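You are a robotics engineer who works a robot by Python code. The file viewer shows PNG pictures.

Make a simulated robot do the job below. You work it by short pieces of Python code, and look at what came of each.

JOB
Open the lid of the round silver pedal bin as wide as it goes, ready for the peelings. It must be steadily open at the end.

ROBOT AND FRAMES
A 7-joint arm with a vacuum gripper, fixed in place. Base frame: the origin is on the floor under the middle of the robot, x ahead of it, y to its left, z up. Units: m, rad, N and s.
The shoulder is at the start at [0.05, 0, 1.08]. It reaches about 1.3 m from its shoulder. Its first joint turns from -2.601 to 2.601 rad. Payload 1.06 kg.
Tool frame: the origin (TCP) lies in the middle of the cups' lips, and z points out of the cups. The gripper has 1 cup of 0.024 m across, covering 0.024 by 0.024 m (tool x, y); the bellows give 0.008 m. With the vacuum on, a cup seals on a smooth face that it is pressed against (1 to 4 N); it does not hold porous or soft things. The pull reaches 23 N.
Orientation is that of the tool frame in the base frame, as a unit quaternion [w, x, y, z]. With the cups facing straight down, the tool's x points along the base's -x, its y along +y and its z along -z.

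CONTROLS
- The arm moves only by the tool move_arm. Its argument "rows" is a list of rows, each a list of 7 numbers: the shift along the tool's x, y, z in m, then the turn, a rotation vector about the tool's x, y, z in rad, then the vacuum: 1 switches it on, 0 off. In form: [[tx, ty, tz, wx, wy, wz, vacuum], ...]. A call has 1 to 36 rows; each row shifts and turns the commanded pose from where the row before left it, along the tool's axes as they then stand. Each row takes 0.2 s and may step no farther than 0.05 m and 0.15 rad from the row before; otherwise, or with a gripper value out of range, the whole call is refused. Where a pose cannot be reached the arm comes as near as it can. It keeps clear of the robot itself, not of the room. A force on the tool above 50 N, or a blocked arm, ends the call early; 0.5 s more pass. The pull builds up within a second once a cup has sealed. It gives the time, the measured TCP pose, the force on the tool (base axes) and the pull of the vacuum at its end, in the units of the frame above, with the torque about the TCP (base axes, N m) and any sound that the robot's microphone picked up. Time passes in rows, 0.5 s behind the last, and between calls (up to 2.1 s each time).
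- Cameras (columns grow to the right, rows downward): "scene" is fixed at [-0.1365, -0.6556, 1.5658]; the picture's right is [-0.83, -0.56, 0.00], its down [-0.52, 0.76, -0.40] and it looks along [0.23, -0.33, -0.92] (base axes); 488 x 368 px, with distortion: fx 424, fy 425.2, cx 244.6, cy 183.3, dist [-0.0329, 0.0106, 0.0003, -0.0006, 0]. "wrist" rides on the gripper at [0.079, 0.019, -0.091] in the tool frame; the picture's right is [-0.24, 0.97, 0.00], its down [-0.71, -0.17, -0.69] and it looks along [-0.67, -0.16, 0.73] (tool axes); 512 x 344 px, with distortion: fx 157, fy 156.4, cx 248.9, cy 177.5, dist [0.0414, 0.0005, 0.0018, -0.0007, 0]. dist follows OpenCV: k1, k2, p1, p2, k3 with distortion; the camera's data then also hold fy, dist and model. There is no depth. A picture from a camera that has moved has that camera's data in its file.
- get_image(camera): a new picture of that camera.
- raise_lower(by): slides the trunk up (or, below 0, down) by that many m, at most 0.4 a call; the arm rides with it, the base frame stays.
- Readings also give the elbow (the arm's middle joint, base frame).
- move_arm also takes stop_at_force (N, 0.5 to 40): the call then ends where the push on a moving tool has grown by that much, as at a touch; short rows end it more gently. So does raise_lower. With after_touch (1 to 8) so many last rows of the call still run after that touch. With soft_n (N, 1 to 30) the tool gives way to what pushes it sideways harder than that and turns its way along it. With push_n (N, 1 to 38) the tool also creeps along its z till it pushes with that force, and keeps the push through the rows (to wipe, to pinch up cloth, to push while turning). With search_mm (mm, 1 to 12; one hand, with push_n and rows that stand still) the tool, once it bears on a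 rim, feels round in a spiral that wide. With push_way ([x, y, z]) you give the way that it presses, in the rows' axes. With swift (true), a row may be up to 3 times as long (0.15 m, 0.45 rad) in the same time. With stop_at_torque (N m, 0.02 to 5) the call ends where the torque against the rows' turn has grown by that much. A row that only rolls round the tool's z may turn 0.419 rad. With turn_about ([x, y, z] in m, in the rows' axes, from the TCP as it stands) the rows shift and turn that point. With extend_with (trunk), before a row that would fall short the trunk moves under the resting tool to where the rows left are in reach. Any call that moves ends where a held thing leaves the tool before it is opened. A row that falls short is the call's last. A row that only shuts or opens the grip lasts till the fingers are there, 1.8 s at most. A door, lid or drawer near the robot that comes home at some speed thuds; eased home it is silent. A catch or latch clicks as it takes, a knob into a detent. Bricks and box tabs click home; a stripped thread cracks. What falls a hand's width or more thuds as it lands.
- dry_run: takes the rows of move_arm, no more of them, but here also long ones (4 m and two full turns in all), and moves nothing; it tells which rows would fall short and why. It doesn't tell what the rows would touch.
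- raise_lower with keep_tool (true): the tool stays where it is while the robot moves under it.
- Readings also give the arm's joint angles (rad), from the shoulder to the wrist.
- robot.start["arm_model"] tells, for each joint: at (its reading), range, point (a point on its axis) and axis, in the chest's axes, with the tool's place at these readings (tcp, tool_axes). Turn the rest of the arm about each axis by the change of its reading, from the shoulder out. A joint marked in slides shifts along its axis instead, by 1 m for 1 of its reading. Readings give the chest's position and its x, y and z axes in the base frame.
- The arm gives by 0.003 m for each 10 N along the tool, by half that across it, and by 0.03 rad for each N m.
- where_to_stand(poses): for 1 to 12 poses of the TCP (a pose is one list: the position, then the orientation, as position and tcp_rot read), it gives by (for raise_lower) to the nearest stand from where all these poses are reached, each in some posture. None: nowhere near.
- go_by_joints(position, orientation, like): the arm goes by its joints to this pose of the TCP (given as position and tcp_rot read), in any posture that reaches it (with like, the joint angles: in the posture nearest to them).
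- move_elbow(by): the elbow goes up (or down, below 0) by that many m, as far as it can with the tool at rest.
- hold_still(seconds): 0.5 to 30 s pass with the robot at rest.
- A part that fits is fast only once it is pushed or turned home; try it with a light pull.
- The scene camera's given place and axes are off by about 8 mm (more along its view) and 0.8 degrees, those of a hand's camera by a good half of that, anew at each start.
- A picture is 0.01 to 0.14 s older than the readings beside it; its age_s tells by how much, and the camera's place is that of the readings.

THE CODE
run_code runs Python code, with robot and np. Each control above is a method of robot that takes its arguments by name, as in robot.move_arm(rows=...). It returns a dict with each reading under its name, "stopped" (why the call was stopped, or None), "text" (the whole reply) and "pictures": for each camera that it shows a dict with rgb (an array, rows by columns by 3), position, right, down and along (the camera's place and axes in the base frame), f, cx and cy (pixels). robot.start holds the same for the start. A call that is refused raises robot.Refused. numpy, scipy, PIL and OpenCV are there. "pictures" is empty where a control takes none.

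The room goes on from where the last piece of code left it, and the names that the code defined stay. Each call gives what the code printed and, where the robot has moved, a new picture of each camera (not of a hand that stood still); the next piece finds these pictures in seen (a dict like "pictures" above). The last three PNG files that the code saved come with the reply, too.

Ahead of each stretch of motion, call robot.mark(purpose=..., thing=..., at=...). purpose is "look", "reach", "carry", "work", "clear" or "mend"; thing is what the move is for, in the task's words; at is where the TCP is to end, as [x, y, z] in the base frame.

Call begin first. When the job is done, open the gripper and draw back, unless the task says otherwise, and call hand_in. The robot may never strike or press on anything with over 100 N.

Request:
begin()

```text
The code runs in /workdir/runs/start0.
time: 0.0
position: [0.1261, -0.771, 0.9832]
tcp_rot: [0.0, 0.0, 1.0, 0.0]
force: [-0.6, 0.7, 0.0]
ft_torque: [0.03, 0.0, 0.01]
pull: 0.1
joint angles: [1.471, 1.693, 0.148, 0.152, 0.0, -1.693, -1.471]
elbow: [0.1185, -0.6726, 1.1631]
trunk travel left (down, up): [-0.575, 0.135]
chest position: [-0.0003, 0.0007, 1.08]
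chest axes: [[1.0, 0.0, 0.0001], [0.0, 1.0, 0.0001], [-0.0001, -0.0001, 1.0]]
at 0 s; pictures: scene, wrist
```

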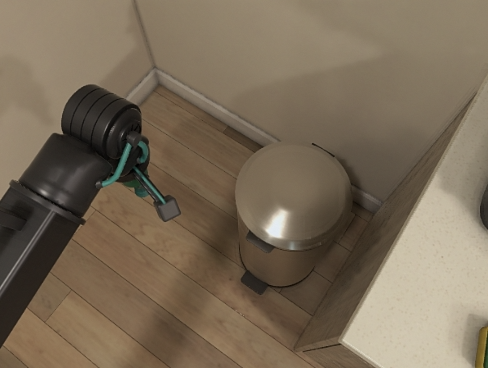

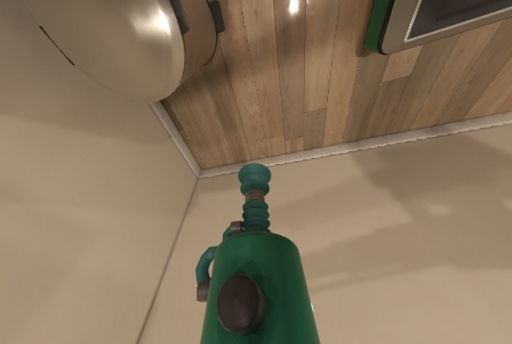

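```python
import cv2, json
from PIL import Image
s=robot.start
for k,v in s.items():
    if k!='pictures': print(k, v)
for c,p in s['pictures'].items():
    print(c,{k:v for k,v in p.items() if k!='rgb'})
im=s['pictures']['scene']['rgb']
Image.fromarray(im[120:320,210:400]).resize((190*5,200*5),Image.BICUBIC).save('a.png')
im=s['pictures']['wrist']['rgb']
Image.fromarray(im).resize((512*3,344*3),Image.BICUBIC).save('b.png')
```

```text
stopped None
text time: 0.0
position: [0.1261, -0.771, 0.9832]
tcp_rot: [0.0, 0.0, 1.0, 0.0]
force: [-0.6, 0.7, 0.0]
ft_torque: [0.03, 0.0, 0.01]
pull: 0.1
joint angles: [1.471, 1.693, 0.148, 0.152, 0.0, -1.693, -1.471]
elbow: [0.1185, -0.6726, 1.1631]
trunk travel left (down, up): [-0.575, 0.135]
chest position: [-0.0003, 0.0007, 1.08]
chest axes: [[1.0, 0.0, 0.0001], [0.0, 1.0, 0.0001], [-0.0001, -0.0001, 1.0]]
time 0.0
position [0.1261, -0.771, 0.9832]
tcp_rot [0.0, 0.0, 1.0, 0.0]
force [-0.6, 0.7, 0.0]
ft_torque [0.03, 0.0, 0.01]
pull 0.1
joint angles [1.471, 1.693, 0.148, 0.152, 0.0, -1.693, -1.471]
elbow [0.1185, -0.6726, 1.1631]
trunk travel left (down, up) [-0.575, 0.135]
chest position [-0.0003, 0.0007, 1.08]
chest axes [[1.0, 0.0, 0.0001], [0.0, 1.0, 0.0001], [-0.0001, -0.0001, 1.0]]
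arm_model {'at': [1.47219, 1.69297, 0.14783, 0.15219, 0.0, -1.69297, -1.47201], 'range': [[-2.56563, 2.56563], [0.66323, 2.40855], [0.0, 0.31416], [0.0, 0.31416], [-2.86234, 2.86234], [-2.00713, 2.00713], [-3.00197, 3.00197]], 'point': [[0.0501, 0.0001, -0.1299], [0.0501, 0.0001, 0.0001], [0.0997, -0.5015, 0.062], [0.1166, -0.6716, 0.083], [0.1166, -0.6716, 0.083], [0.1264, -0.7704, 0.0952], [0.1264, -0.7704, 0.0302]], 'axis': [[-0.0001, -0.0001, -1.0], [-0.9951, -0.0985, 0.0001], [0.0978, -0.9877, 0.1219], [0.0978, -0.9877, 0.1219], [0.0978, -0.9877, 0.1219], [-0.9951, -0.0985, 0.0001], [-0.0001, -0.0001, -1.0]], 'slides': [False, False, True, True, False, False, False], 'tcp': [0.1263, -0.7704, -0.0978], 'tool_axes': [[-1.0, 0.0, 0.0001], [0.0, 1.0, -0.0001], [-0.0001, -0.0001, -1.0]]}
scene {'position': array([-0.1365, -0.6556,  1.5658]), 'right': array([-0.8252, -0.5649,  0.    ]), 'down': array([-0.518 ,  0.7567, -0.3988]), 'along': array([ 0.2253, -0.3291, -0.917 ]), 'f': 424.0, 'cx': 244.6, 'cy': 183.3, 'fy': 425.2, 'dist': array([-0.0329,  0.0106,  0.0003, -0.0006,  0.    ]), 'model': 'radial', 'age_s': 0.049}
wrist {'position': array([ 0.047 , -0.7507,  1.0748]), 'right': array([2.352e-01, 9.719e-01, 2.000e-04]), 'down': array([ 0.7082, -0.1716,  0.6848]), 'along': array([ 0.6657, -0.1609, -0.7287]), 'f': 157.0, 'cx': 248.9, 'cy': 177.5, 'fy': 156.4, 'dist': array([ 0.0414,  0.0005,  0.0018, -0.0007,  0.    ]), 'model': 'radial', 'age_s': 0.017}
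at 0 s; pictures: a.png, b.png
```

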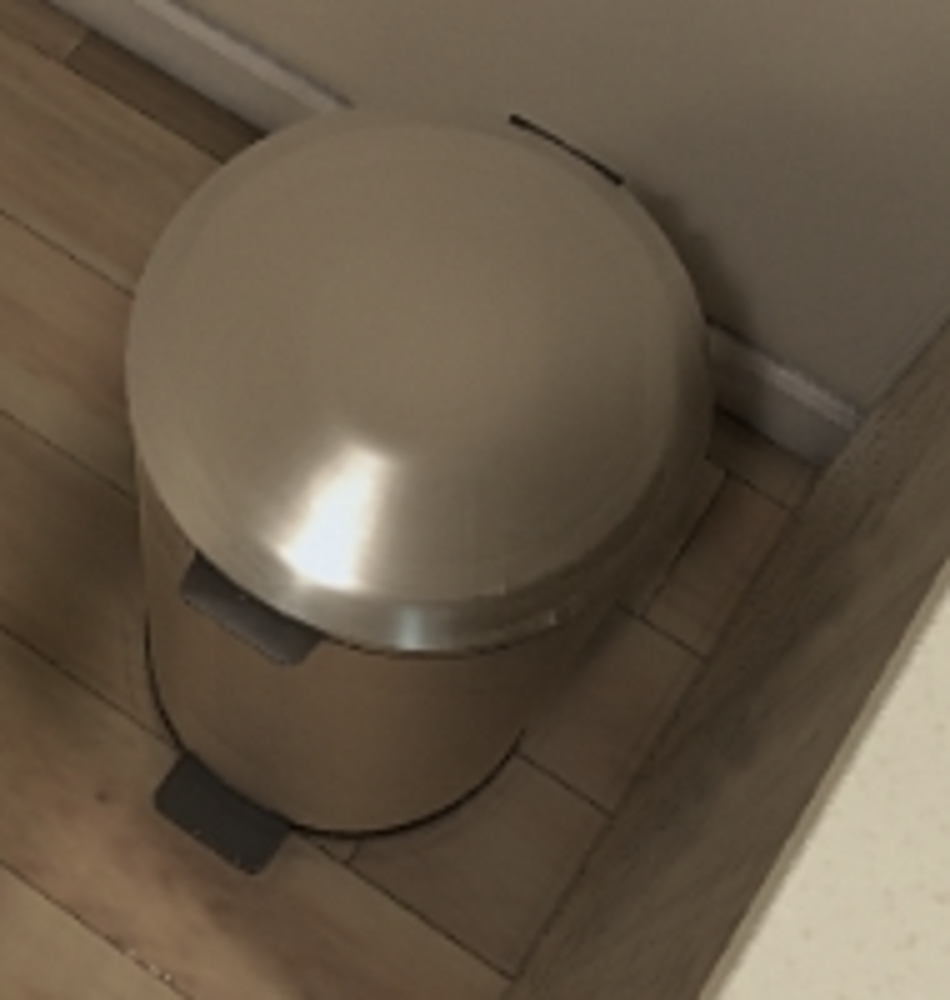

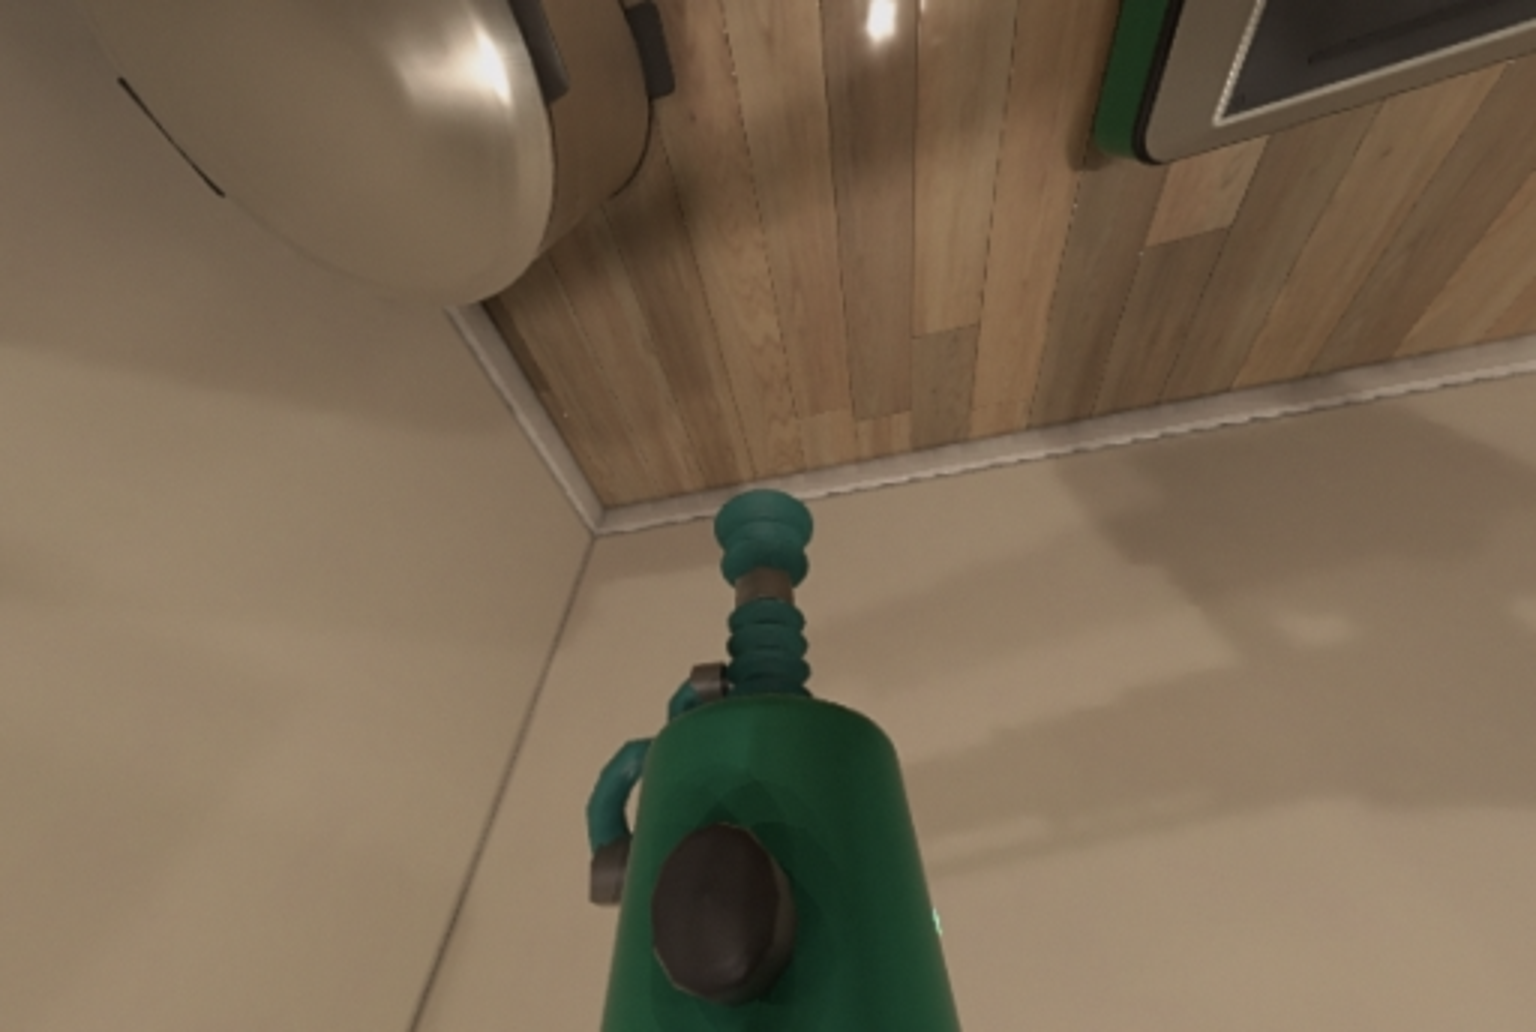

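```python
from scipy.spatial.transform import Rotation as Rot
from scipy.optimize import least_squares
def K(p): return np.array([[p['f'],0,p['cx']],[0,p['fy'],p['cy']],[0,0,1.]])
def Rc(p): return np.array([p['right'],p['down'],p['along']]).T
def ray(p,uv):
    n=cv2.undistortPoints(np.array([[uv]],float),K(p),np.array(p['dist']))[0,0]
    d=Rc(p)@np.array([n[0],n[1],1.]); return np.array(p['position']),d/np.linalg.norm(d)
def proj(p,X):
    X=np.atleast_2d(X).astype(float); Xc=(X-p['position'])@Rc(p)
    return cv2.projectPoints(Xc,np.zeros(3),np.zeros(3),K(p),np.array(p['dist']))[0][:,0]
def onz(p,uv,z):
    o,d=ray(p,uv); return o+d*(z-o[2])/d[2]
def tri(obs):
    A=np.zeros((3,3));b=np.zeros(3)
    for p,uv in obs:
        o,d=ray(p,uv);M=np.eye(3)-np.outer(d,d);A+=M;b+=M@o
    X=np.linalg.solve(A,b)
    return X,[np.round(proj(p,X)[0]-uv,1) for p,uv in obs]
S0=s['pictures']['scene'];W0=s['pictures']['wrist']
a=lambda x,y:((x+.5)/5-.5+210,(y+.5)/5-.5+120)
b=lambda x,y:((x+.5)/3-.5,(y+.5)/3-.5)
np.set_printoptions(precision=4,suppress=True)
print('hingeL',tri([(S0,a(512,118)),(W0,b(223,195))]))
print('hingeR',tri([(S0,a(624,183)),(W0,b(121,79))]))
print('tab outer L',tri([(S0,a(181,595)),(W0,b(568,92))]))
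print('tab inner L',tri([(S0,a(198,551)),(W0,b(547,102))]))
print('pedal outer L',tri([(S0,a(153,803)),(W0,b(675,93))]))
print('pedal outer R',tri([(S0,a(250,877)),(W0,b(655,0))]))
print('corner',tri([(S0,(156,69)),(W0,b(596,536))]))
for uv in [(159,84),(250,143),(375,215),(296,350)]: print(uv,onz(S0,uv,0))
for uv in [b(607,508),b(482,300),b(1500,340)]: print(uv,onz(W0,uv,0))
for uv in [a(147,650),a(180,750),a(290,828),a(360,837),a(450,815),a(520,735)]: print(onz(S0,uv,0.0))
Image.fromarray(S0['rgb']).resize((488*3,368*3),Image.BICUBIC).save('a.png')
```

```text
hingeL (array([ 0.0237, -1.2158,  0.5553]), [array([0.6, 1.7]), array([0.2, 2.1])])
hingeR (array([-0.046 , -1.2132,  0.5594]), [array([0.4, 1.7]), array([0. , 2.5])])
tab outer L (array([ 0.0233, -0.8911,  0.566 ]), [array([-0.7,  1.5]), array([-1.5,  0.9])])
tab inner L (array([ 0.026 , -0.9083,  0.5791]), [array([-1. ,  2.5]), array([-2.4,  1.6])])
pedal outer L (array([ 0.0342, -0.8666,  0.0985]), [array([-1.9,  1.6]), array([-1.9, -0.2])])
pedal outer R (array([-0.0506, -0.8589,  0.1269]), [array([-1.8,  1.6]), array([-2.1, -0.1])])
corner (array([ 0.8747, -1.4228,  0.0554]), [array([-2.3,  0.3]), array([-1.1, -0.4])])
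(159, 84) [ 0.8401 -1.4009  0.    ]
(250, 143) [ 0.3335 -1.3823  0.    ]
(375, 215) [-0.2492 -1.3946  0.    ]
(296, 350) [-0.2523 -0.8011  0.    ]
(202.0, 169.0) [ 0.829  -1.3691  0.    ]
(160.33333333333334, 99.66666666666667) [ 0.2394 -1.3709  0.    ]
(499.6666666666667, 113.0) [0.8508 0.6892 0.    ]
[ 0.1119 -0.9811  0.    ]
[ 0.0487 -0.9328  0.    ]
[-0.0498 -0.931   0.    ]
[-0.0956 -0.9544  0.    ]
[-0.1416 -1.005   0.    ]
[-0.1538 -1.0846  0.    ]
at 0 s; pictures: a.png
```

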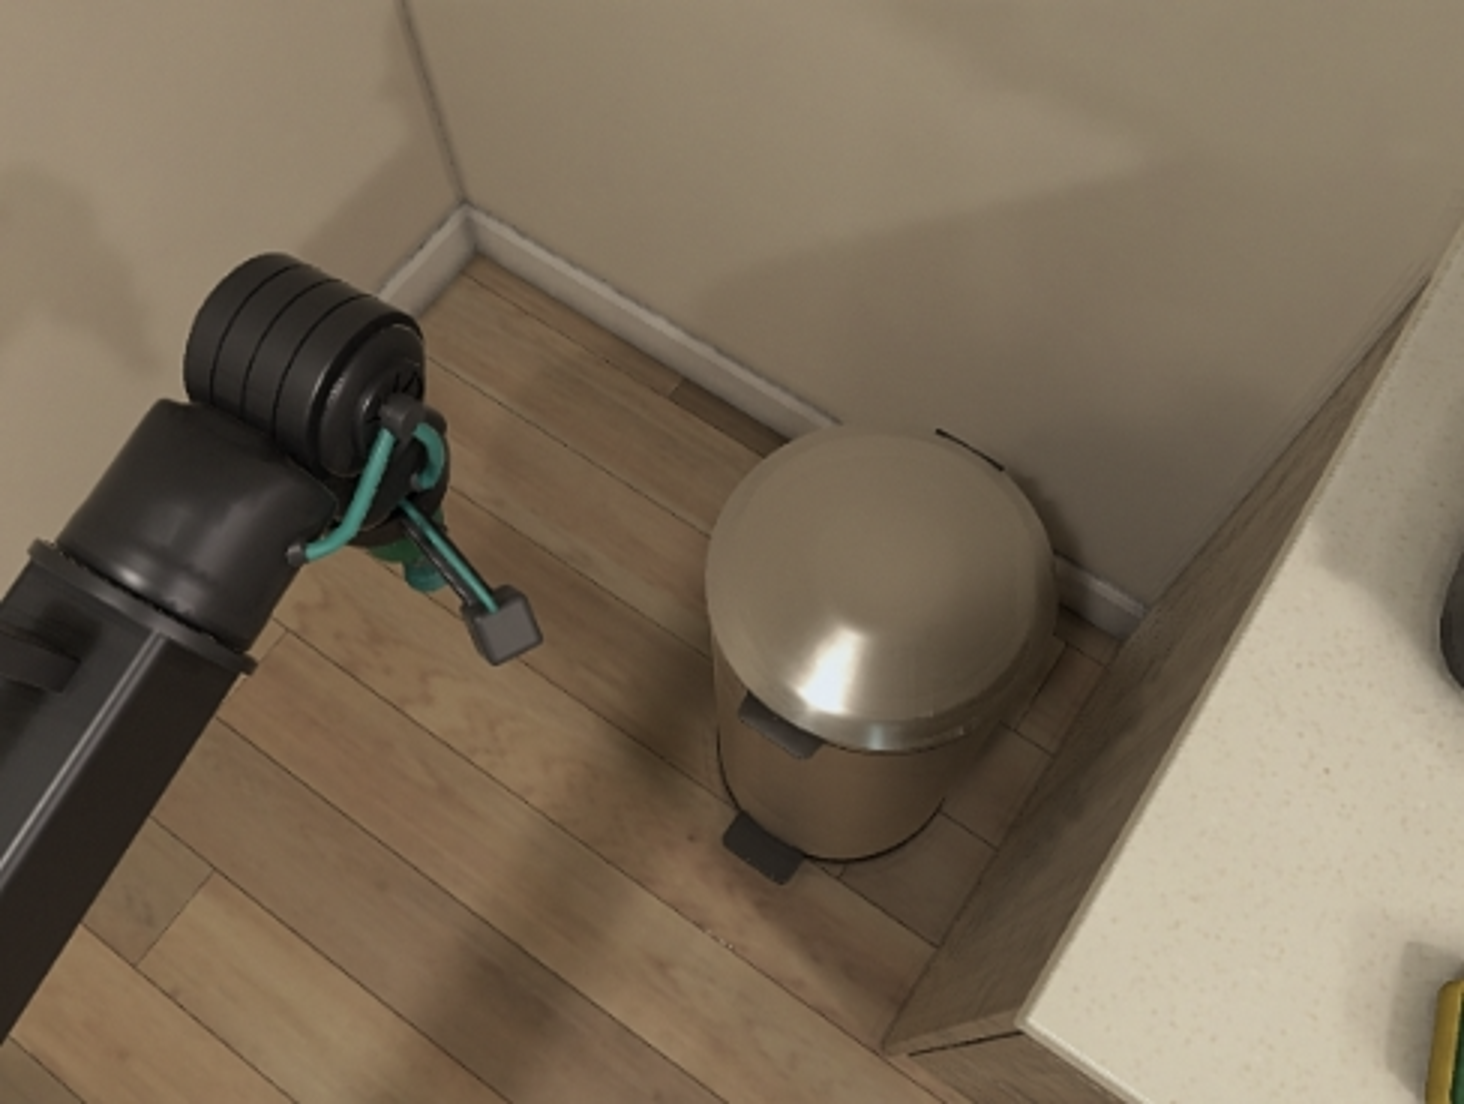

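```python
def Rtool(pitch,yaw=0.0):
    # tool points to -Y, pitch above the horizontal
    R0=Rot.from_quat([0,1,0,0])
    return Rot.from_euler('z',yaw)*Rot.from_euler('x',-(np.pi/2+pitch))*R0
def q(R): x,y,z,w=R.as_quat(); return [w,x,y,z]
def Rq(qq): return Rot.from_quat([qq[1],qq[2],qq[3],qq[0]])
print(Rtool(np.radians(20)).as_matrix())
poses=[[-0.01,-0.85,0.53]+q(Rtool(np.radians(20))),[-0.01,-1.09,0.78]+q(Rtool(np.radians(25))),[-0.01,-1.28,0.80]+q(Rtool(np.radians(-10)))]
print(robot.where_to_stand(poses=poses)['text'])
for z in (0.85,0.9,0.92): print('counter corner',onz(S0,(342,342),z),onz(S0,(487,78),z))
print('cup px',proj(W0,s['position']), 'scene',proj(S0,s['position']),proj(S0,W0['position']))
Image.fromarray(S0['rgb'][195:305,225:335]).resize((1100,1100),Image.LANCZOS).save('a.png')
Image.fromarray(W0['rgb'][0:110,130:240]).resize((1100,1100),Image.LANCZOS).save('b.png')
```

```text
[[-1.      0.      0.    ]
 [ 0.     -0.342  -0.9397]
 [-0.     -0.9397  0.342 ]]
by: None
counter corner [-0.2439 -0.7734  0.85  ] [-0.2439 -1.3969  0.85  ]
counter corner [-0.2364 -0.7652  0.9   ] [-0.2364 -1.3451  0.9   ]
counter corner [-0.2334 -0.7619  0.92  ] [-0.2334 -1.3244  0.92  ]
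cup px [[247.4364 173.388 ]] scene [[143.0015 189.3527]] [[165.4426 206.698 ]]
at 0 s; pictures: scene, wrist, a.png, b.png
```

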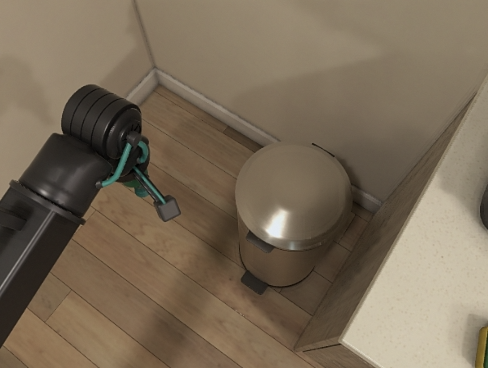

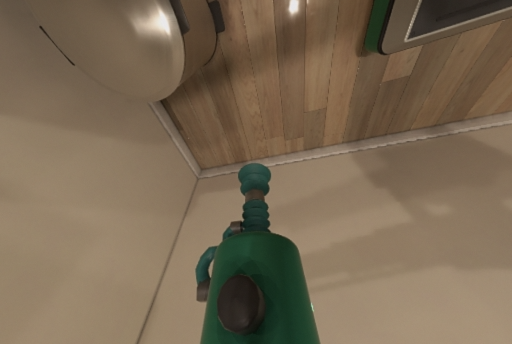

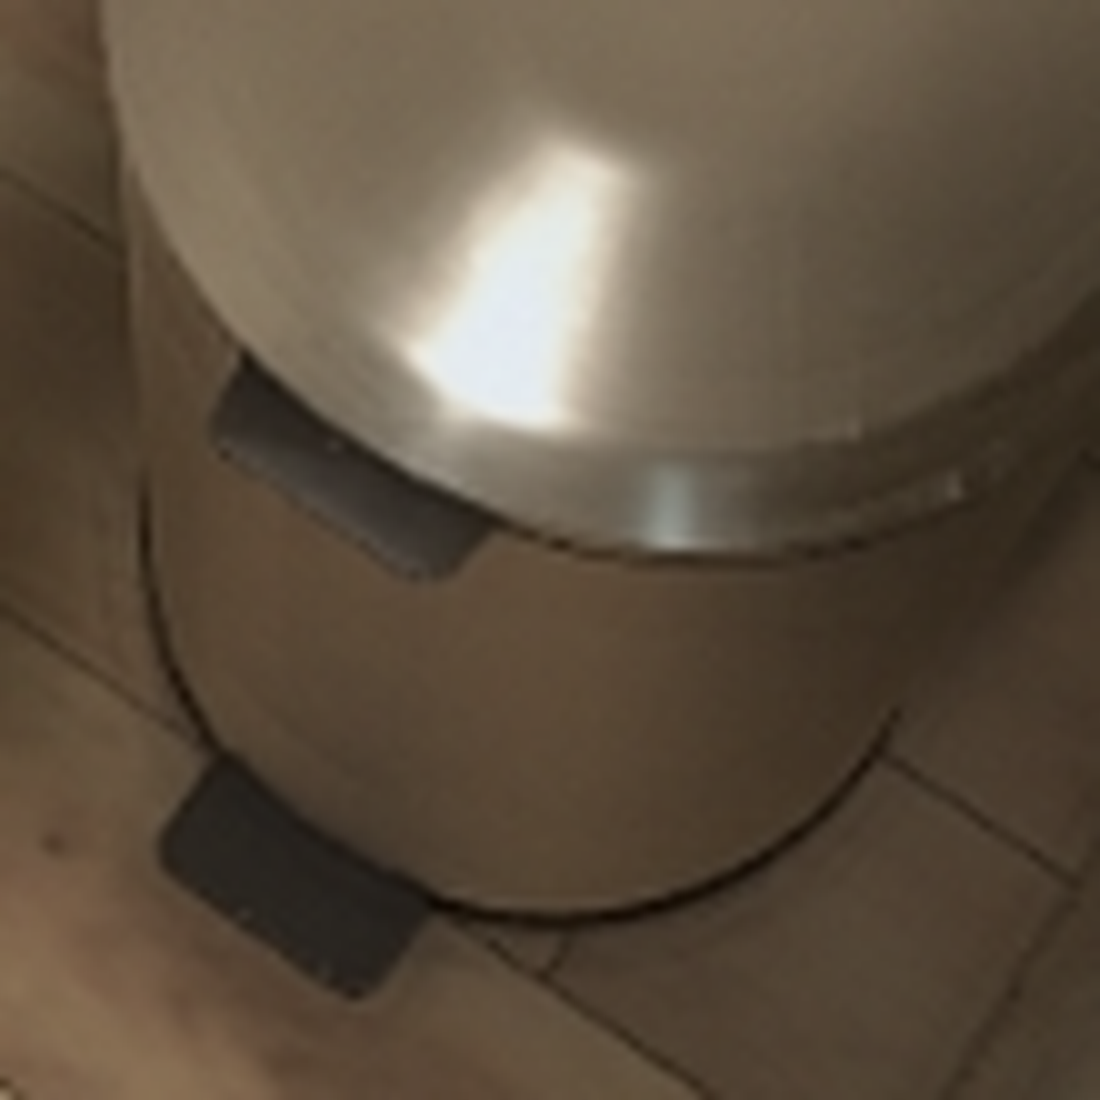

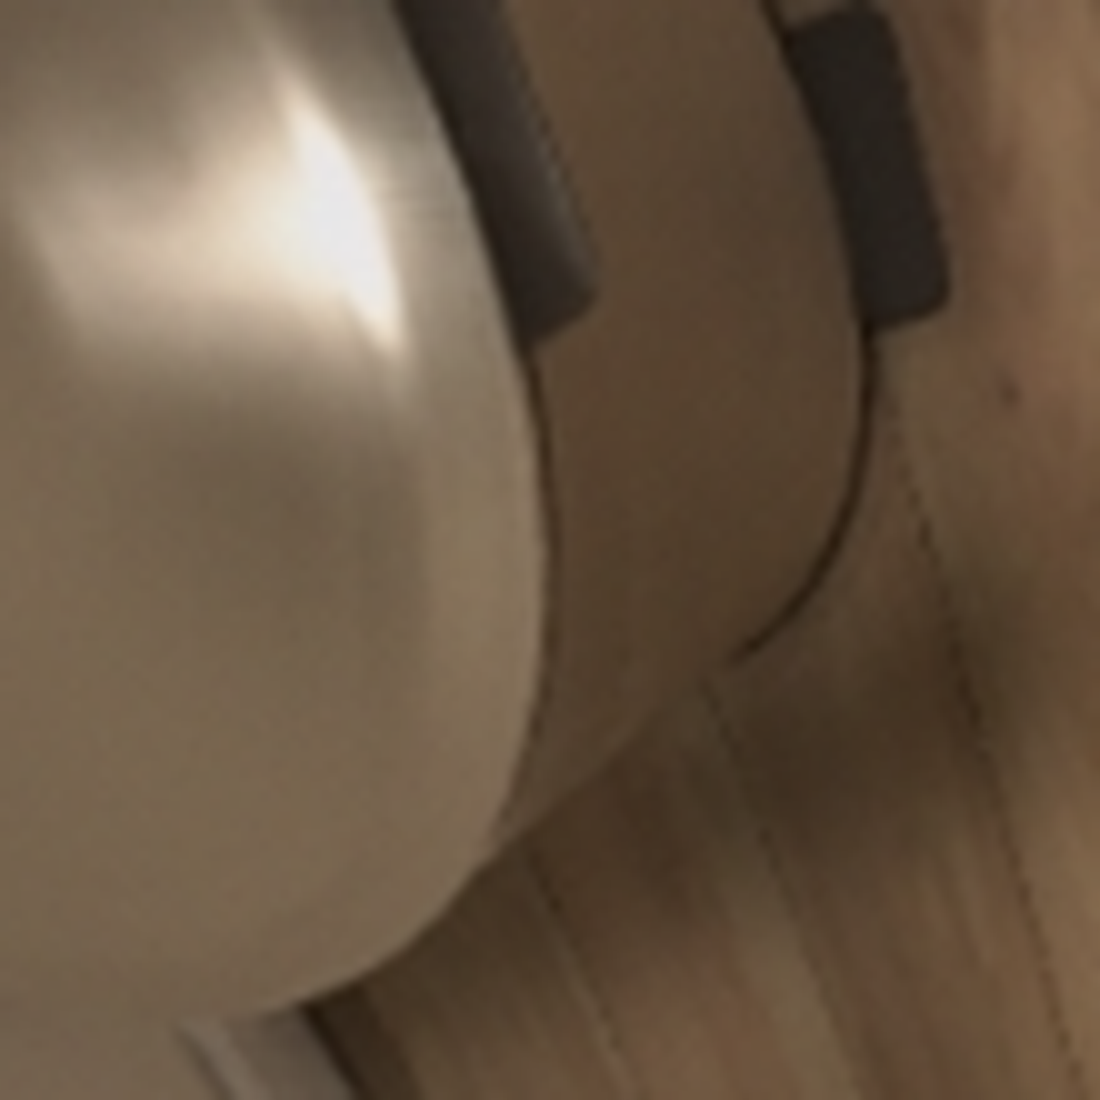

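```python
def az(x,y): return np.arctan2(x-0.05,-y)   # yaw that keeps the tool in the arm's plane
def P(x,y,z,p): return [x,y,z]+q(Rtool(np.radians(p),az(x,y)))
print(Rtool(0,az(-0.01,-0.89)).as_matrix())
for pp in [P(-0.01,-0.85,0.53,20),P(-0.01,-1.09,0.78,25),P(-0.01,-1.22,0.82,0),P(-0.01,-1.25,0.82,-5),P(-0.01,-1.27,0.82,-5),P(-0.01,-1.28,0.80,-10),P(-0.01,-1.29,0.80,-10)]:
    print(np.round(pp[:3],3),robot.where_to_stand(poses=[pp])['text'])
print(robot.where_to_stand(poses=[P(-0.01,-0.85,0.53,20),P(-0.01,-1.09,0.78,25),P(-0.01,-1.25,0.82,-5)])['text'])
```

```text
[[-0.9977  0.     -0.0673]
 [ 0.0673  0.     -0.9977]
 [ 0.     -1.     -0.    ]]
[-0.01 -0.85  0.53] by: -0.1
[-0.01 -1.09  0.78] by: -0.3
[-0.01 -1.22  0.82] by: -0.2
[-0.01 -1.25  0.82] by: None
[-0.01 -1.27  0.82] by: None
[-0.01 -1.28  0.8 ] by: None
[-0.01 -1.29  0.8 ] by: None
by: None
at 0 s; pictures: scene, wrist
```

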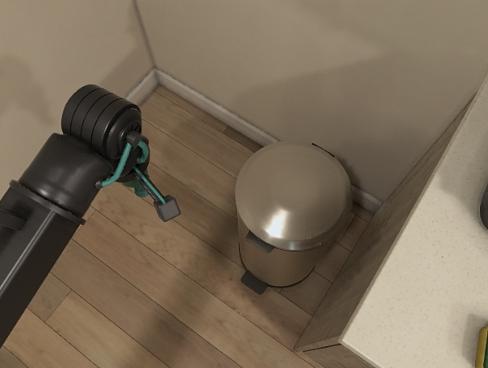

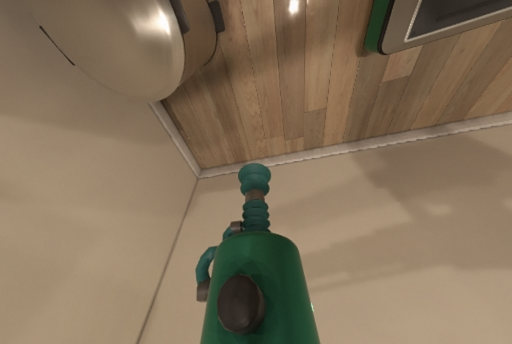

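```python
def rows_between(poses,start,vac=0):
    # poses: list of (pos,Rot); start: (pos,Rot)
    rows=[];p0,R0=start
    for i,(p,R) in enumerate(poses):
        v=vac[i] if hasattr(vac,'__len__') else vac
        rows.append(list(R0.inv().apply(np.array(p)-p0))+list((R0.inv()*R).as_rotvec())+[v])
        p0,R0=np.array(p),R
    return [[float(x) for x in r] for r in rows]
cur=(np.array(s['position']),Rq(s['tcp_rot']))
for y in (-1.22,-1.25,-1.27,-1.29,-1.31):
    ps=[(np.array([0.0,-0.95,1.08]),Rtool(0,az(0,-0.95))),(np.array([-0.01,y,1.08]),Rtool(np.radians(-5),az(-0.01,y)))]
    print(y,robot.dry_run(rows=rows_between(ps,cur))['text'])
```

```text
-1.22 every row is in reach
-1.25 every row is in reach
-1.27 every row is in reach
-1.29 every row is in reach
-1.31 would fall short: row 2 (row 2: joint 3, 4 at its end (1 is at the shoulder); short by 0.008 m and 0.0 rad; no clear posture reaches the last pose from here; with extend_with the robot looks for a place from which the rows are in reach)
at 0 s; pictures: scene, wrist
```

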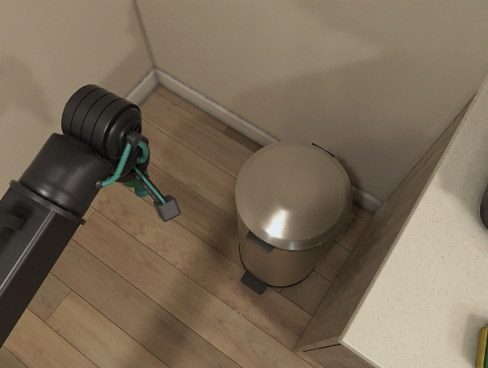

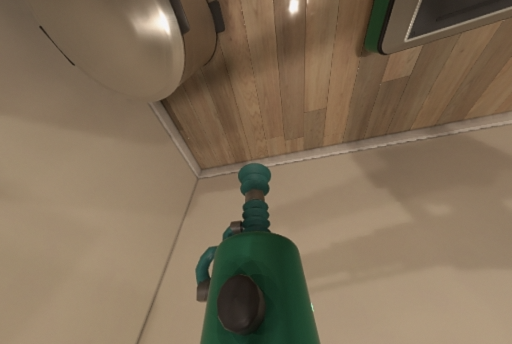

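```python
robot.mark(purpose="reach",thing="lid of the pedal bin",at=[0.126,-0.771,0.713])
r=robot.raise_lower(by=-0.27)
print(r['text'])
```

```text
time: 3.9
position: [0.1266, -0.7698, 0.7128]
tcp_rot: [0.0, 0.0, 1.0, 0.0]
force: [-0.5, 0.0, -0.3]
ft_torque: [-0.01, -0.01, 0.01]
pull: 0.1
joint angles: [1.471, 1.693, 0.148, 0.152, 0.0, -1.693, -1.471]
elbow: [0.1141, -0.6709, 0.8927]
trunk travel left (down, up): [-0.305, 0.405]
chest position: [0.0006, -0.0005, 0.8103]
chest axes: [[1.0, 0.0, 0.0001], [0.0, 1.0, 0.0001], [-0.0001, -0.0001, 1.0]]
at 4 s; pictures: scene, wrist
```

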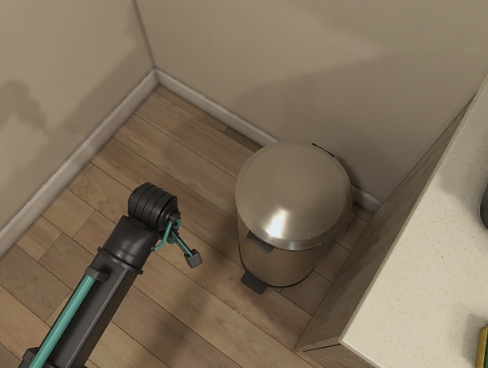

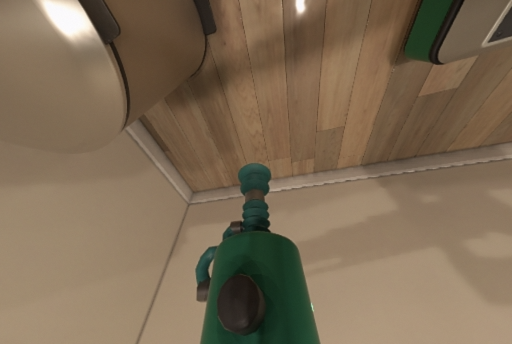

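```python
W1=seen['wrist'];S1=seen['scene']
Image.fromarray(W1['rgb'][0:140,80:220]).resize((1120,1120),Image.LANCZOS).save('b.png')
print({k:v for k,v in W1.items() if k!='rgb'})
```

```text
{'position': array([ 0.0476, -0.7513,  0.8046]), 'right': array([0.2349, 0.972 , 0.0006]), 'down': array([ 0.7087, -0.1717,  0.6842]), 'along': array([ 0.6652, -0.1603, -0.7292]), 'f': 157.0, 'cx': 248.9, 'cy': 177.5, 'fy': 156.4, 'dist': array([ 0.0414,  0.0005,  0.0018, -0.0007,  0.    ]), 'model': 'radial', 'age_s': 0.048}
at 4 s; pictures: b.png
```

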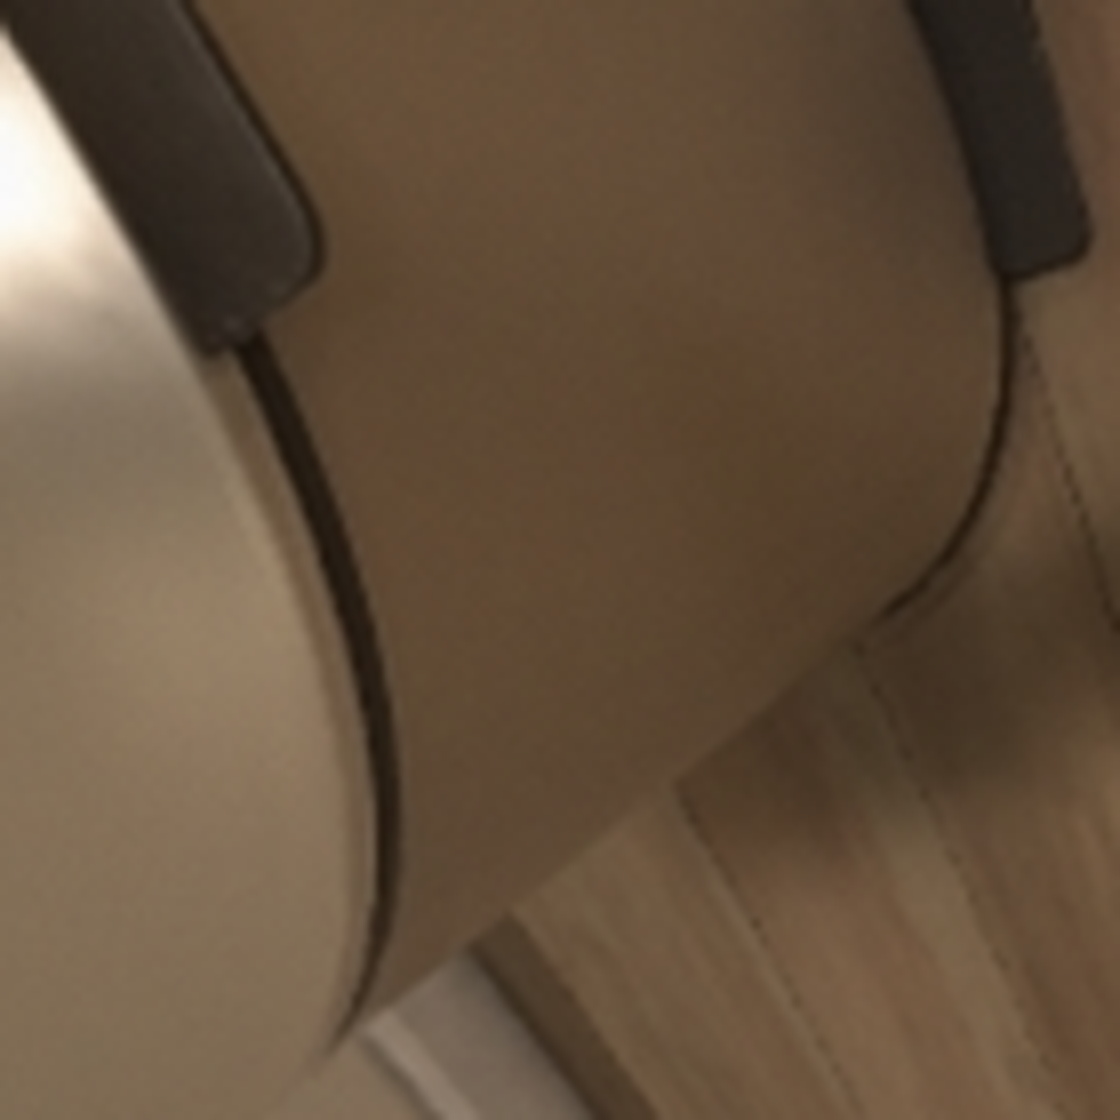

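```python
c1=lambda x,y:((x+.5)/8-.5+80,(y+.5)/8-.5)
c0=lambda x,y:((x+.5)/10-.5+130,(y+.5)/10-.5)
cs=lambda x,y:((x+.5)/10-.5+225,(y+.5)/10-.5+195)
print('tab outer L',tri([(W0,c0(603,298)),(W1,c1(340,262))]),tri([(W0,c0(603,298)),(W1,c1(340,262)),(S0,cs(203,438))]))
print('tab inner L',tri([(W0,c0(527,347)),(W1,c1(208,358))]),tri([(W0,c0(527,347)),(W1,c1(208,358)),(S0,cs(243,352))]))
print('pedal outer L',tri([(W0,c0(955,308)),(W1,c1(1095,255))]),tri([(W0,c0(955,308)),(W1,c1(1095,255)),(S0,cs(152,858))]))
print('corner',tri([(W0,b(596,536)),(W1,(189.5,203.5))]))
for z in (0.55,0.57,0.59):
    print(z,onz(S0,cs(203,438),z),onz(S0,cs(440,595),z),onz(S0,cs(243,352),z),onz(S0,cs(497,520),z),onz(S0,a(512,118),z),onz(S0,a(624,183),z))
```

```text
tab outer L (array([ 0.0226, -0.883 ,  0.5709]), [array([0.1, 0.4]), array([-0.4, -0.7])]) (array([ 0.0234, -0.8887,  0.5649]), [array([-1.3,  1.6]), array([-1. ,  1.8]), array([-0.4,  2.7])])
tab inner L (array([ 0.0272, -0.9012,  0.5809]), [array([0.3, 0.8]), array([-1. , -1.6])]) (array([ 0.0274, -0.9108,  0.5682]), [array([-1.8,  2. ]), array([-0.6,  0.4]), array([-0.6,  2.7])])
pedal outer L (array([ 0.0354, -0.8592,  0.0732]), [array([-0. , -0.1]), array([0. , 0.2])]) (array([ 0.0348, -0.8623,  0.0944]), [array([-1.2,  0. ]), array([-1.9,  0.4]), array([-2.3,  2.6])])
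corner (array([ 0.8583, -1.3975,  0.084 ]), [array([-0.,  0.]), array([0., 0.])])
0.55 [ 0.0289 -0.8983  0.55  ] [-0.0411 -0.8984  0.55  ] [ 0.0331 -0.9222  0.55  ] [-0.0424 -0.9219  0.55  ] [ 0.0285 -1.2222  0.55  ] [-0.0416 -1.2222  0.55  ]
0.57 [ 0.0256 -0.8935  0.57  ] [-0.043  -0.8936  0.57  ] [ 0.0298 -0.9169  0.57  ] [-0.0443 -0.9167  0.57  ] [ 0.0253 -1.2111  0.57  ] [-0.0435 -1.2111  0.57  ]
0.59 [ 0.0224 -0.8887  0.59  ] [-0.0449 -0.8888  0.59  ] [ 0.0265 -0.9117  0.59  ] [-0.0461 -0.9114  0.59  ] [ 0.022  -1.1999  0.59  ] [-0.0454 -1.1999  0.59  ]
at 4 s; pictures: none, as the robot has not moved
```

```python
def pose(r): return (np.array(r['position']),Rq(r['tcp_rot']))
cur=pose(r)
p0=cur[0];p1=np.array([-0.008,-0.855,0.54])
roll0=(Rtool(-np.pi/2,az(*p0[:2])).inv()*cur[1]).as_rotvec()[2]
N=18
w=np.minimum(1,np.minimum(np.arange(1,N+1),np.arange(N,0,-1))/3.5);tt=np.cumsum(w)/w.sum()
ps=[]
for t in tt:
    p=p0+(p1-p0)*np.array([t,t**1.6,t])
    ps.append((p,Rtool(np.radians(-90+115*t),az(*p[:2]))*Rot.from_rotvec([0,0,roll0*(1-t)])))
rows=rows_between(ps,cur)
print(np.abs(np.linalg.norm(np.array(rows)[:,3:6],axis=1)).max(),np.linalg.norm(np.array(rows)[:,:3],axis=1).max())
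d=robot.dry_run(rows=rows);print(d['text'])
if 'every row is in reach' in d['text']:
    robot.mark(purpose="reach",thing="tab on the lid of the pedal bin",at=list(map(float,p1)))
    r=robot.move_arm(rows=rows);print(r['text'])
    cmd=ps[-1]
```

```text
0.1307027383451199 0.016320694462001958
every row is in reach
time: 8.0
position: [-0.0087, -0.8561, 0.5391]
tcp_rot: [0.029, -0.019, -0.536, 0.843]
force: [-0.1, 0.5, -0.2]
ft_torque: [0.01, 0.0, 0.0]
pull: 0.0
joint angles: [1.639, 1.093, 0.143, 0.147, 0.0, 0.915, -1.573]
elbow: [0.0115, -0.5918, 0.5038]
joints allow a turn about the tool's z of: [4.538, -1.396]
trunk travel left (down, up): [-0.305, 0.405]
chest position: [0.0007, -0.0004, 0.8102]
chest axes: [[1.0, 0.0, 0.0001], [0.0, 1.0, 0.0], [-0.0001, 0.0, 1.0]]
at 8 s; pictures: scene, wrist
```

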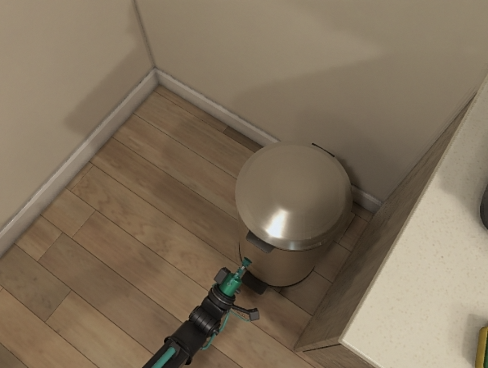

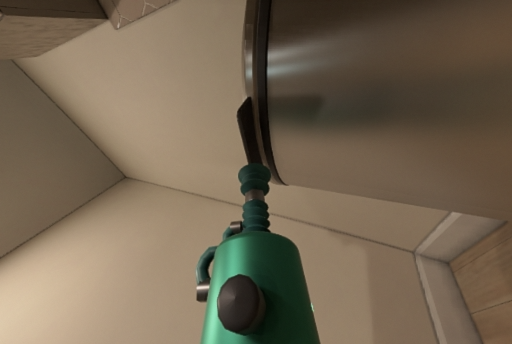

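```python
W2=seen['wrist'];S2=seen['scene'];r2=r
def gam(im,g=0.6): return (255*(im/255.)**g).astype(np.uint8)
Image.fromarray(gam(W2['rgb'][80:210,200:330])).resize((1170,1170),Image.LANCZOS).save('b.png')
Image.fromarray(gam(S2['rgb'][215:325,195:305],0.8)).resize((1100,1100),Image.LANCZOS).save('a.png')
print({k:v for k,v in W2.items() if k!='rgb'})
print(proj(W2,[[0.024,-0.885,0.571],[-0.045,-0.885,0.571],[0.027,-0.91,0.571],[-0.047,-0.91,0.571],r['position']]))
print(proj(S2,r['position']))
```

```text
{'position': array([-0.082 , -0.7767,  0.4845]), 'right': array([ 0.2049, -0.4289, -0.8798]), 'down': array([ 0.7543,  0.642 , -0.1374]), 'along': array([ 0.6238, -0.6355,  0.455 ]), 'f': 157.0, 'cx': 248.9, 'cy': 177.5, 'fy': 156.4, 'dist': array([ 0.0414,  0.0005,  0.0018, -0.0007,  0.    ]), 'model': 'radial', 'age_s': 0.038}
[[241.7531 176.1923]
 [222.299  113.368 ]
 [251.6815 165.0881]
 [236.1127 100.7467]
 [250.2447 173.3825]]
[[247.7803 261.8133]]
at 8 s; pictures: b.png, a.png
```

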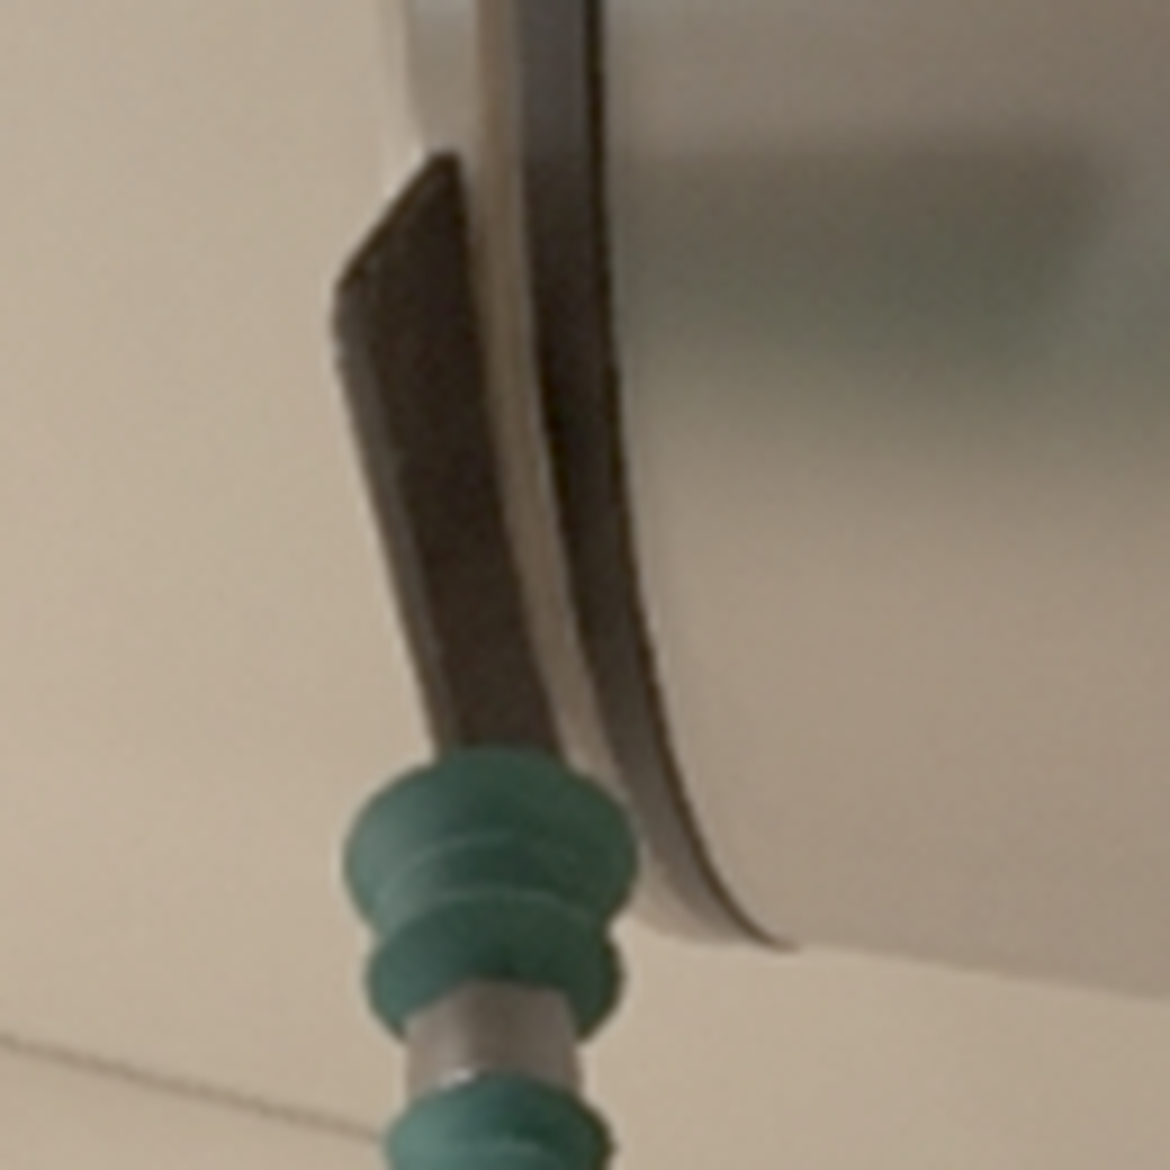

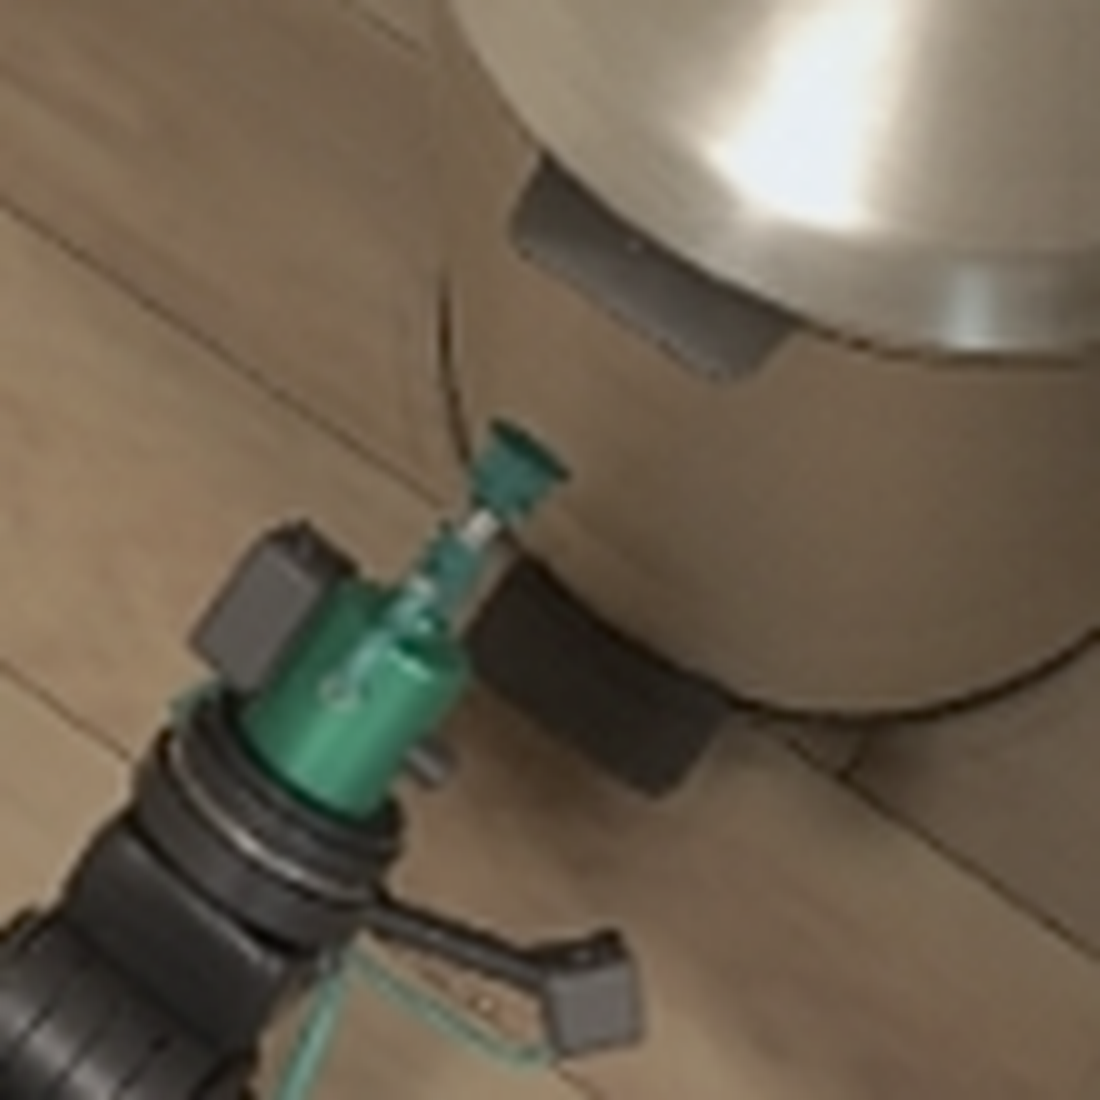

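```python
c2=lambda x,y:((x+.5)/9-.5+200,(y+.5)/9-.5+80)
s2=lambda x,y:((x+.5)/10-.5+195,(y+.5)/10-.5+215)
def corr(p,e):
    R=Rc(p);p2=dict(p);p2['position']=np.array(p['position'])+R@e[:3]
    R2=R@Rot.from_rotvec(e[3:]).as_matrix();p2['right'],p2['down'],p2['along']=R2.T
    return p2
names=['xc','yc','Rl','zt','yo','hw','yh','zh','hh','Rr','zr','Rb','zb','cx','cy','cz','py','pz','pw']
x0=np.r_[np.zeros(12),[-0.01,-1.06,0.15,0.57,-0.885,0.035,-1.21,0.57,0.035,0.15,0.555,0.15,0.01,0.86,-1.4,0.08,-0.87,0.05,0.045]]
def circ_res(p,uvs,c,R,z):
    th=np.linspace(0,2*np.pi,1441);X=np.c_[c[0]+R*np.cos(th),c[1]+R*np.sin(th),np.full_like(th,z)]
    U=proj(p,X);out=[]
    for uv in uvs:
        dd=np.linalg.norm(U-uv,axis=1);i=min(dd.argmin(),1439);t=U[i+1]-U[i];t/=np.linalg.norm(t)
        out.append(t[0]*(uv[1]-U[i][1])-t[1]*(uv[0]-U[i][0]))
    return out
def res(x,verbose=False):
    ew,es=x[:6],x[6:12];g=dict(zip(names,x[12:]))
    w0,w1,w2=[corr(p,ew) for p in (W0,W1,W2)];sc=corr(S0,es)
    xc,yc=g['xc'],g['yc'];yi=yc+np.sqrt(g['Rl']**2-g['hw']**2)
    oL=[xc+g['hw'],g['yo'],g['zt']];oR=[xc-g['hw'],g['yo'],g['zt']];iL=[xc+g['hw'],yi,g['zt']];iR=[xc-g['hw'],yi,g['zt']]
    hL=[xc+g['hh'],g['yh'],g['zh']];hR=[xc-g['hh'],g['yh'],g['zh']];C=[g['cx'],g['cy'],g['cz']]
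    pL=[xc+g['pw'],g['py'],g['pz']];pR=[xc-g['pw'],g['py'],g['pz']]
    ob=[(w0,oL,c0(603,298),1),(w1,oL,c1(340,262),1),(sc,oL,cs(203,438),1),(sc,oR,cs(440,595),1),(w2,oR,c2(325,300),1),
        (w1,iL,c1(208,358),2),(w2,iR,c2(447,150),2),(sc,iL,cs(243,352),1.5),(sc,iR,cs(497,520),1.5),
        (sc,hL,a(512,118),1),(sc,hR,a(624,183),1),(w0,hL,b(223,195),1),(w0,hR,b(121,79),1),
        (sc,C,(155.5,68),1),(w0,C,b(596,536),1),(w1,C,(189.5,203.5),1),(w2,C,(414,252),1.5),
        (w0,pL,c0(955,308),1),(w1,pL,c1(1095,255),1),(sc,pL,cs(152,858),1),(sc,pR,cs(362,1008),1),(w0,pR,c0(880,0),1.5),
        (w2,r2['position'],c2(491,858),1),(sc,r2['position'],s2(533,445),0.7)]
    o=[]
    for p,X,uv,sg in ob:
        e=(proj(p,X)[0]-uv);o+=list(e/sg)
        if verbose: print(np.round(X,3),np.round(e,1))
    e=circ_res(w2,[c2(603,50),c2(612,300),c2(640,580),c2(690,820),c2(750,925)],(xc,yc),g['Rr'],g['zr'])
    e+=circ_res(w1,[c1(270,350),c1(345,520),c1(390,700),c1(400,850),c1(380,980)],(xc,yc),g['Rr'],g['zr'])
    e+=circ_res(sc,[cs(560,552),cs(700,568),cs(820,558)],(xc,yc),g['Rr'],g['zr'])
    e+=circ_res(sc,[cs(142,520),cs(175,690),cs(480,915),cs(620,915),cs(780,845),cs(880,745)],(xc,yc),g['Rb'],g['zb'])
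    e+=circ_res(w1,[c1(1008,320),c1(995,470),c1(940,570)],(xc,yc),g['Rb'],g['zb'])
    e+=circ_res(w0,[c0(868,370),c0(845,520),c0(780,620)],(xc,yc),g['Rb'],g['zb'])
    if verbose: print(np.round(e,1))
    o+=e
    o+=list(ew[:3]/0.003)+list(ew[3:]/0.006)+list(es[:3]/0.006)+list(es[3:]/0.01)+[(g['zb']-0.008)/0.008,(g['Rl']-g['Rr'])/0.003,(g['Rb']-g['Rr'])/0.003]
    return np.array(o)
sol=least_squares(res,x0,x_scale=0.01,loss='soft_l1');res(sol.x,True)
cov=np.linalg.inv(sol.jac.T@sol.jac);sd=np.sqrt(np.diag(cov))
print(sol.x[:12]);G=dict(zip(names,sol.x[12:]))
for n,v,e in zip(names,sol.x[12:],sd[12:]): print(n,round(v,4),round(e,4))
EW,ES=sol.x[:6],sol.x[6:12]
```

```text
[ 0.024 -0.889  0.564] [0.3 0.4]
[ 0.024 -0.889  0.564] [0.5 0.2]
[ 0.024 -0.889  0.564] [-0.  -0.2]
[-0.044 -0.889  0.564] [-0.4 -0.1]
[-0.044 -0.889  0.564] [ 0.  -1.2]
[ 0.024 -0.914  0.564] [-2.7 -5.5]
[-0.044 -0.914  0.564] [-0.2  5.1]
[ 0.024 -0.914  0.564] [1.7 0.4]
[-0.044 -0.914  0.564] [-0.4 -0.9]
[ 0.024 -1.201  0.573] [-0.  0.]
[-0.044 -1.201  0.573] [-0.3  0.2]
[ 0.024 -1.201  0.573] [-0.   0.6]
[-0.044 -1.201  0.573] [-0.   0.3]
[ 0.832 -1.385  0.109] [-0.4 -0.1]
[ 0.832 -1.385  0.109] [-0.1 -0.9]
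[ 0.832 -1.385  0.109] [-0.5 -0.1]
[ 0.832 -1.385  0.109] [-0.1  0.2]
[ 0.036 -0.873  0.024] [-0.2 -0.3]
[ 0.036 -0.873  0.024] [-0.1  0.2]
[ 0.036 -0.873  0.024] [-0.3  0.1]
[-0.057 -0.873  0.024] [0.  0.1]
[-0.057 -0.873  0.024] [-0.2  0.3]
[-0.009 -0.856  0.539] [-0.2  0.2]
[-0.009 -0.856  0.539] [0.2 0. ]
[ 0.3  0.2  0.  -0.5 -0.  -0.4  0.2 -0.2 -0.5  0.2  0.6  0.2  0.1 -0.1
  0.3 -0.5 -0.5 -0.5  0.1  0.1  0.6  0.4 -0.   0.1 -0.2]
[-0.0024 -0.0017  0.0034 -0.0027 -0.0027 -0.0043  0.0013 -0.0036 -0.0004
 -0.0096 -0.0032 -0.0067]
xc -0.0102 0.0015
yc -1.0607 0.0033
Rl 0.1507 0.0035
zt 0.5636 0.0014
yo -0.8891 0.0012
hw 0.0341 0.0008
yh -1.2014 0.0066
zh 0.573 0.0084
hh 0.0339 0.0011
Rr 0.1494 0.0026
zr 0.5469 0.0011
Rb 0.149 0.0025
zb 0.0088 0.0075
cx 0.8315 0.0111
cy -1.3845 0.0091
cz 0.1089 0.0097
py -0.873 0.0053
pz 0.0244 0.0323
pw 0.0464 0.0018
at 8 s; pictures: none, as the robot has not moved
```

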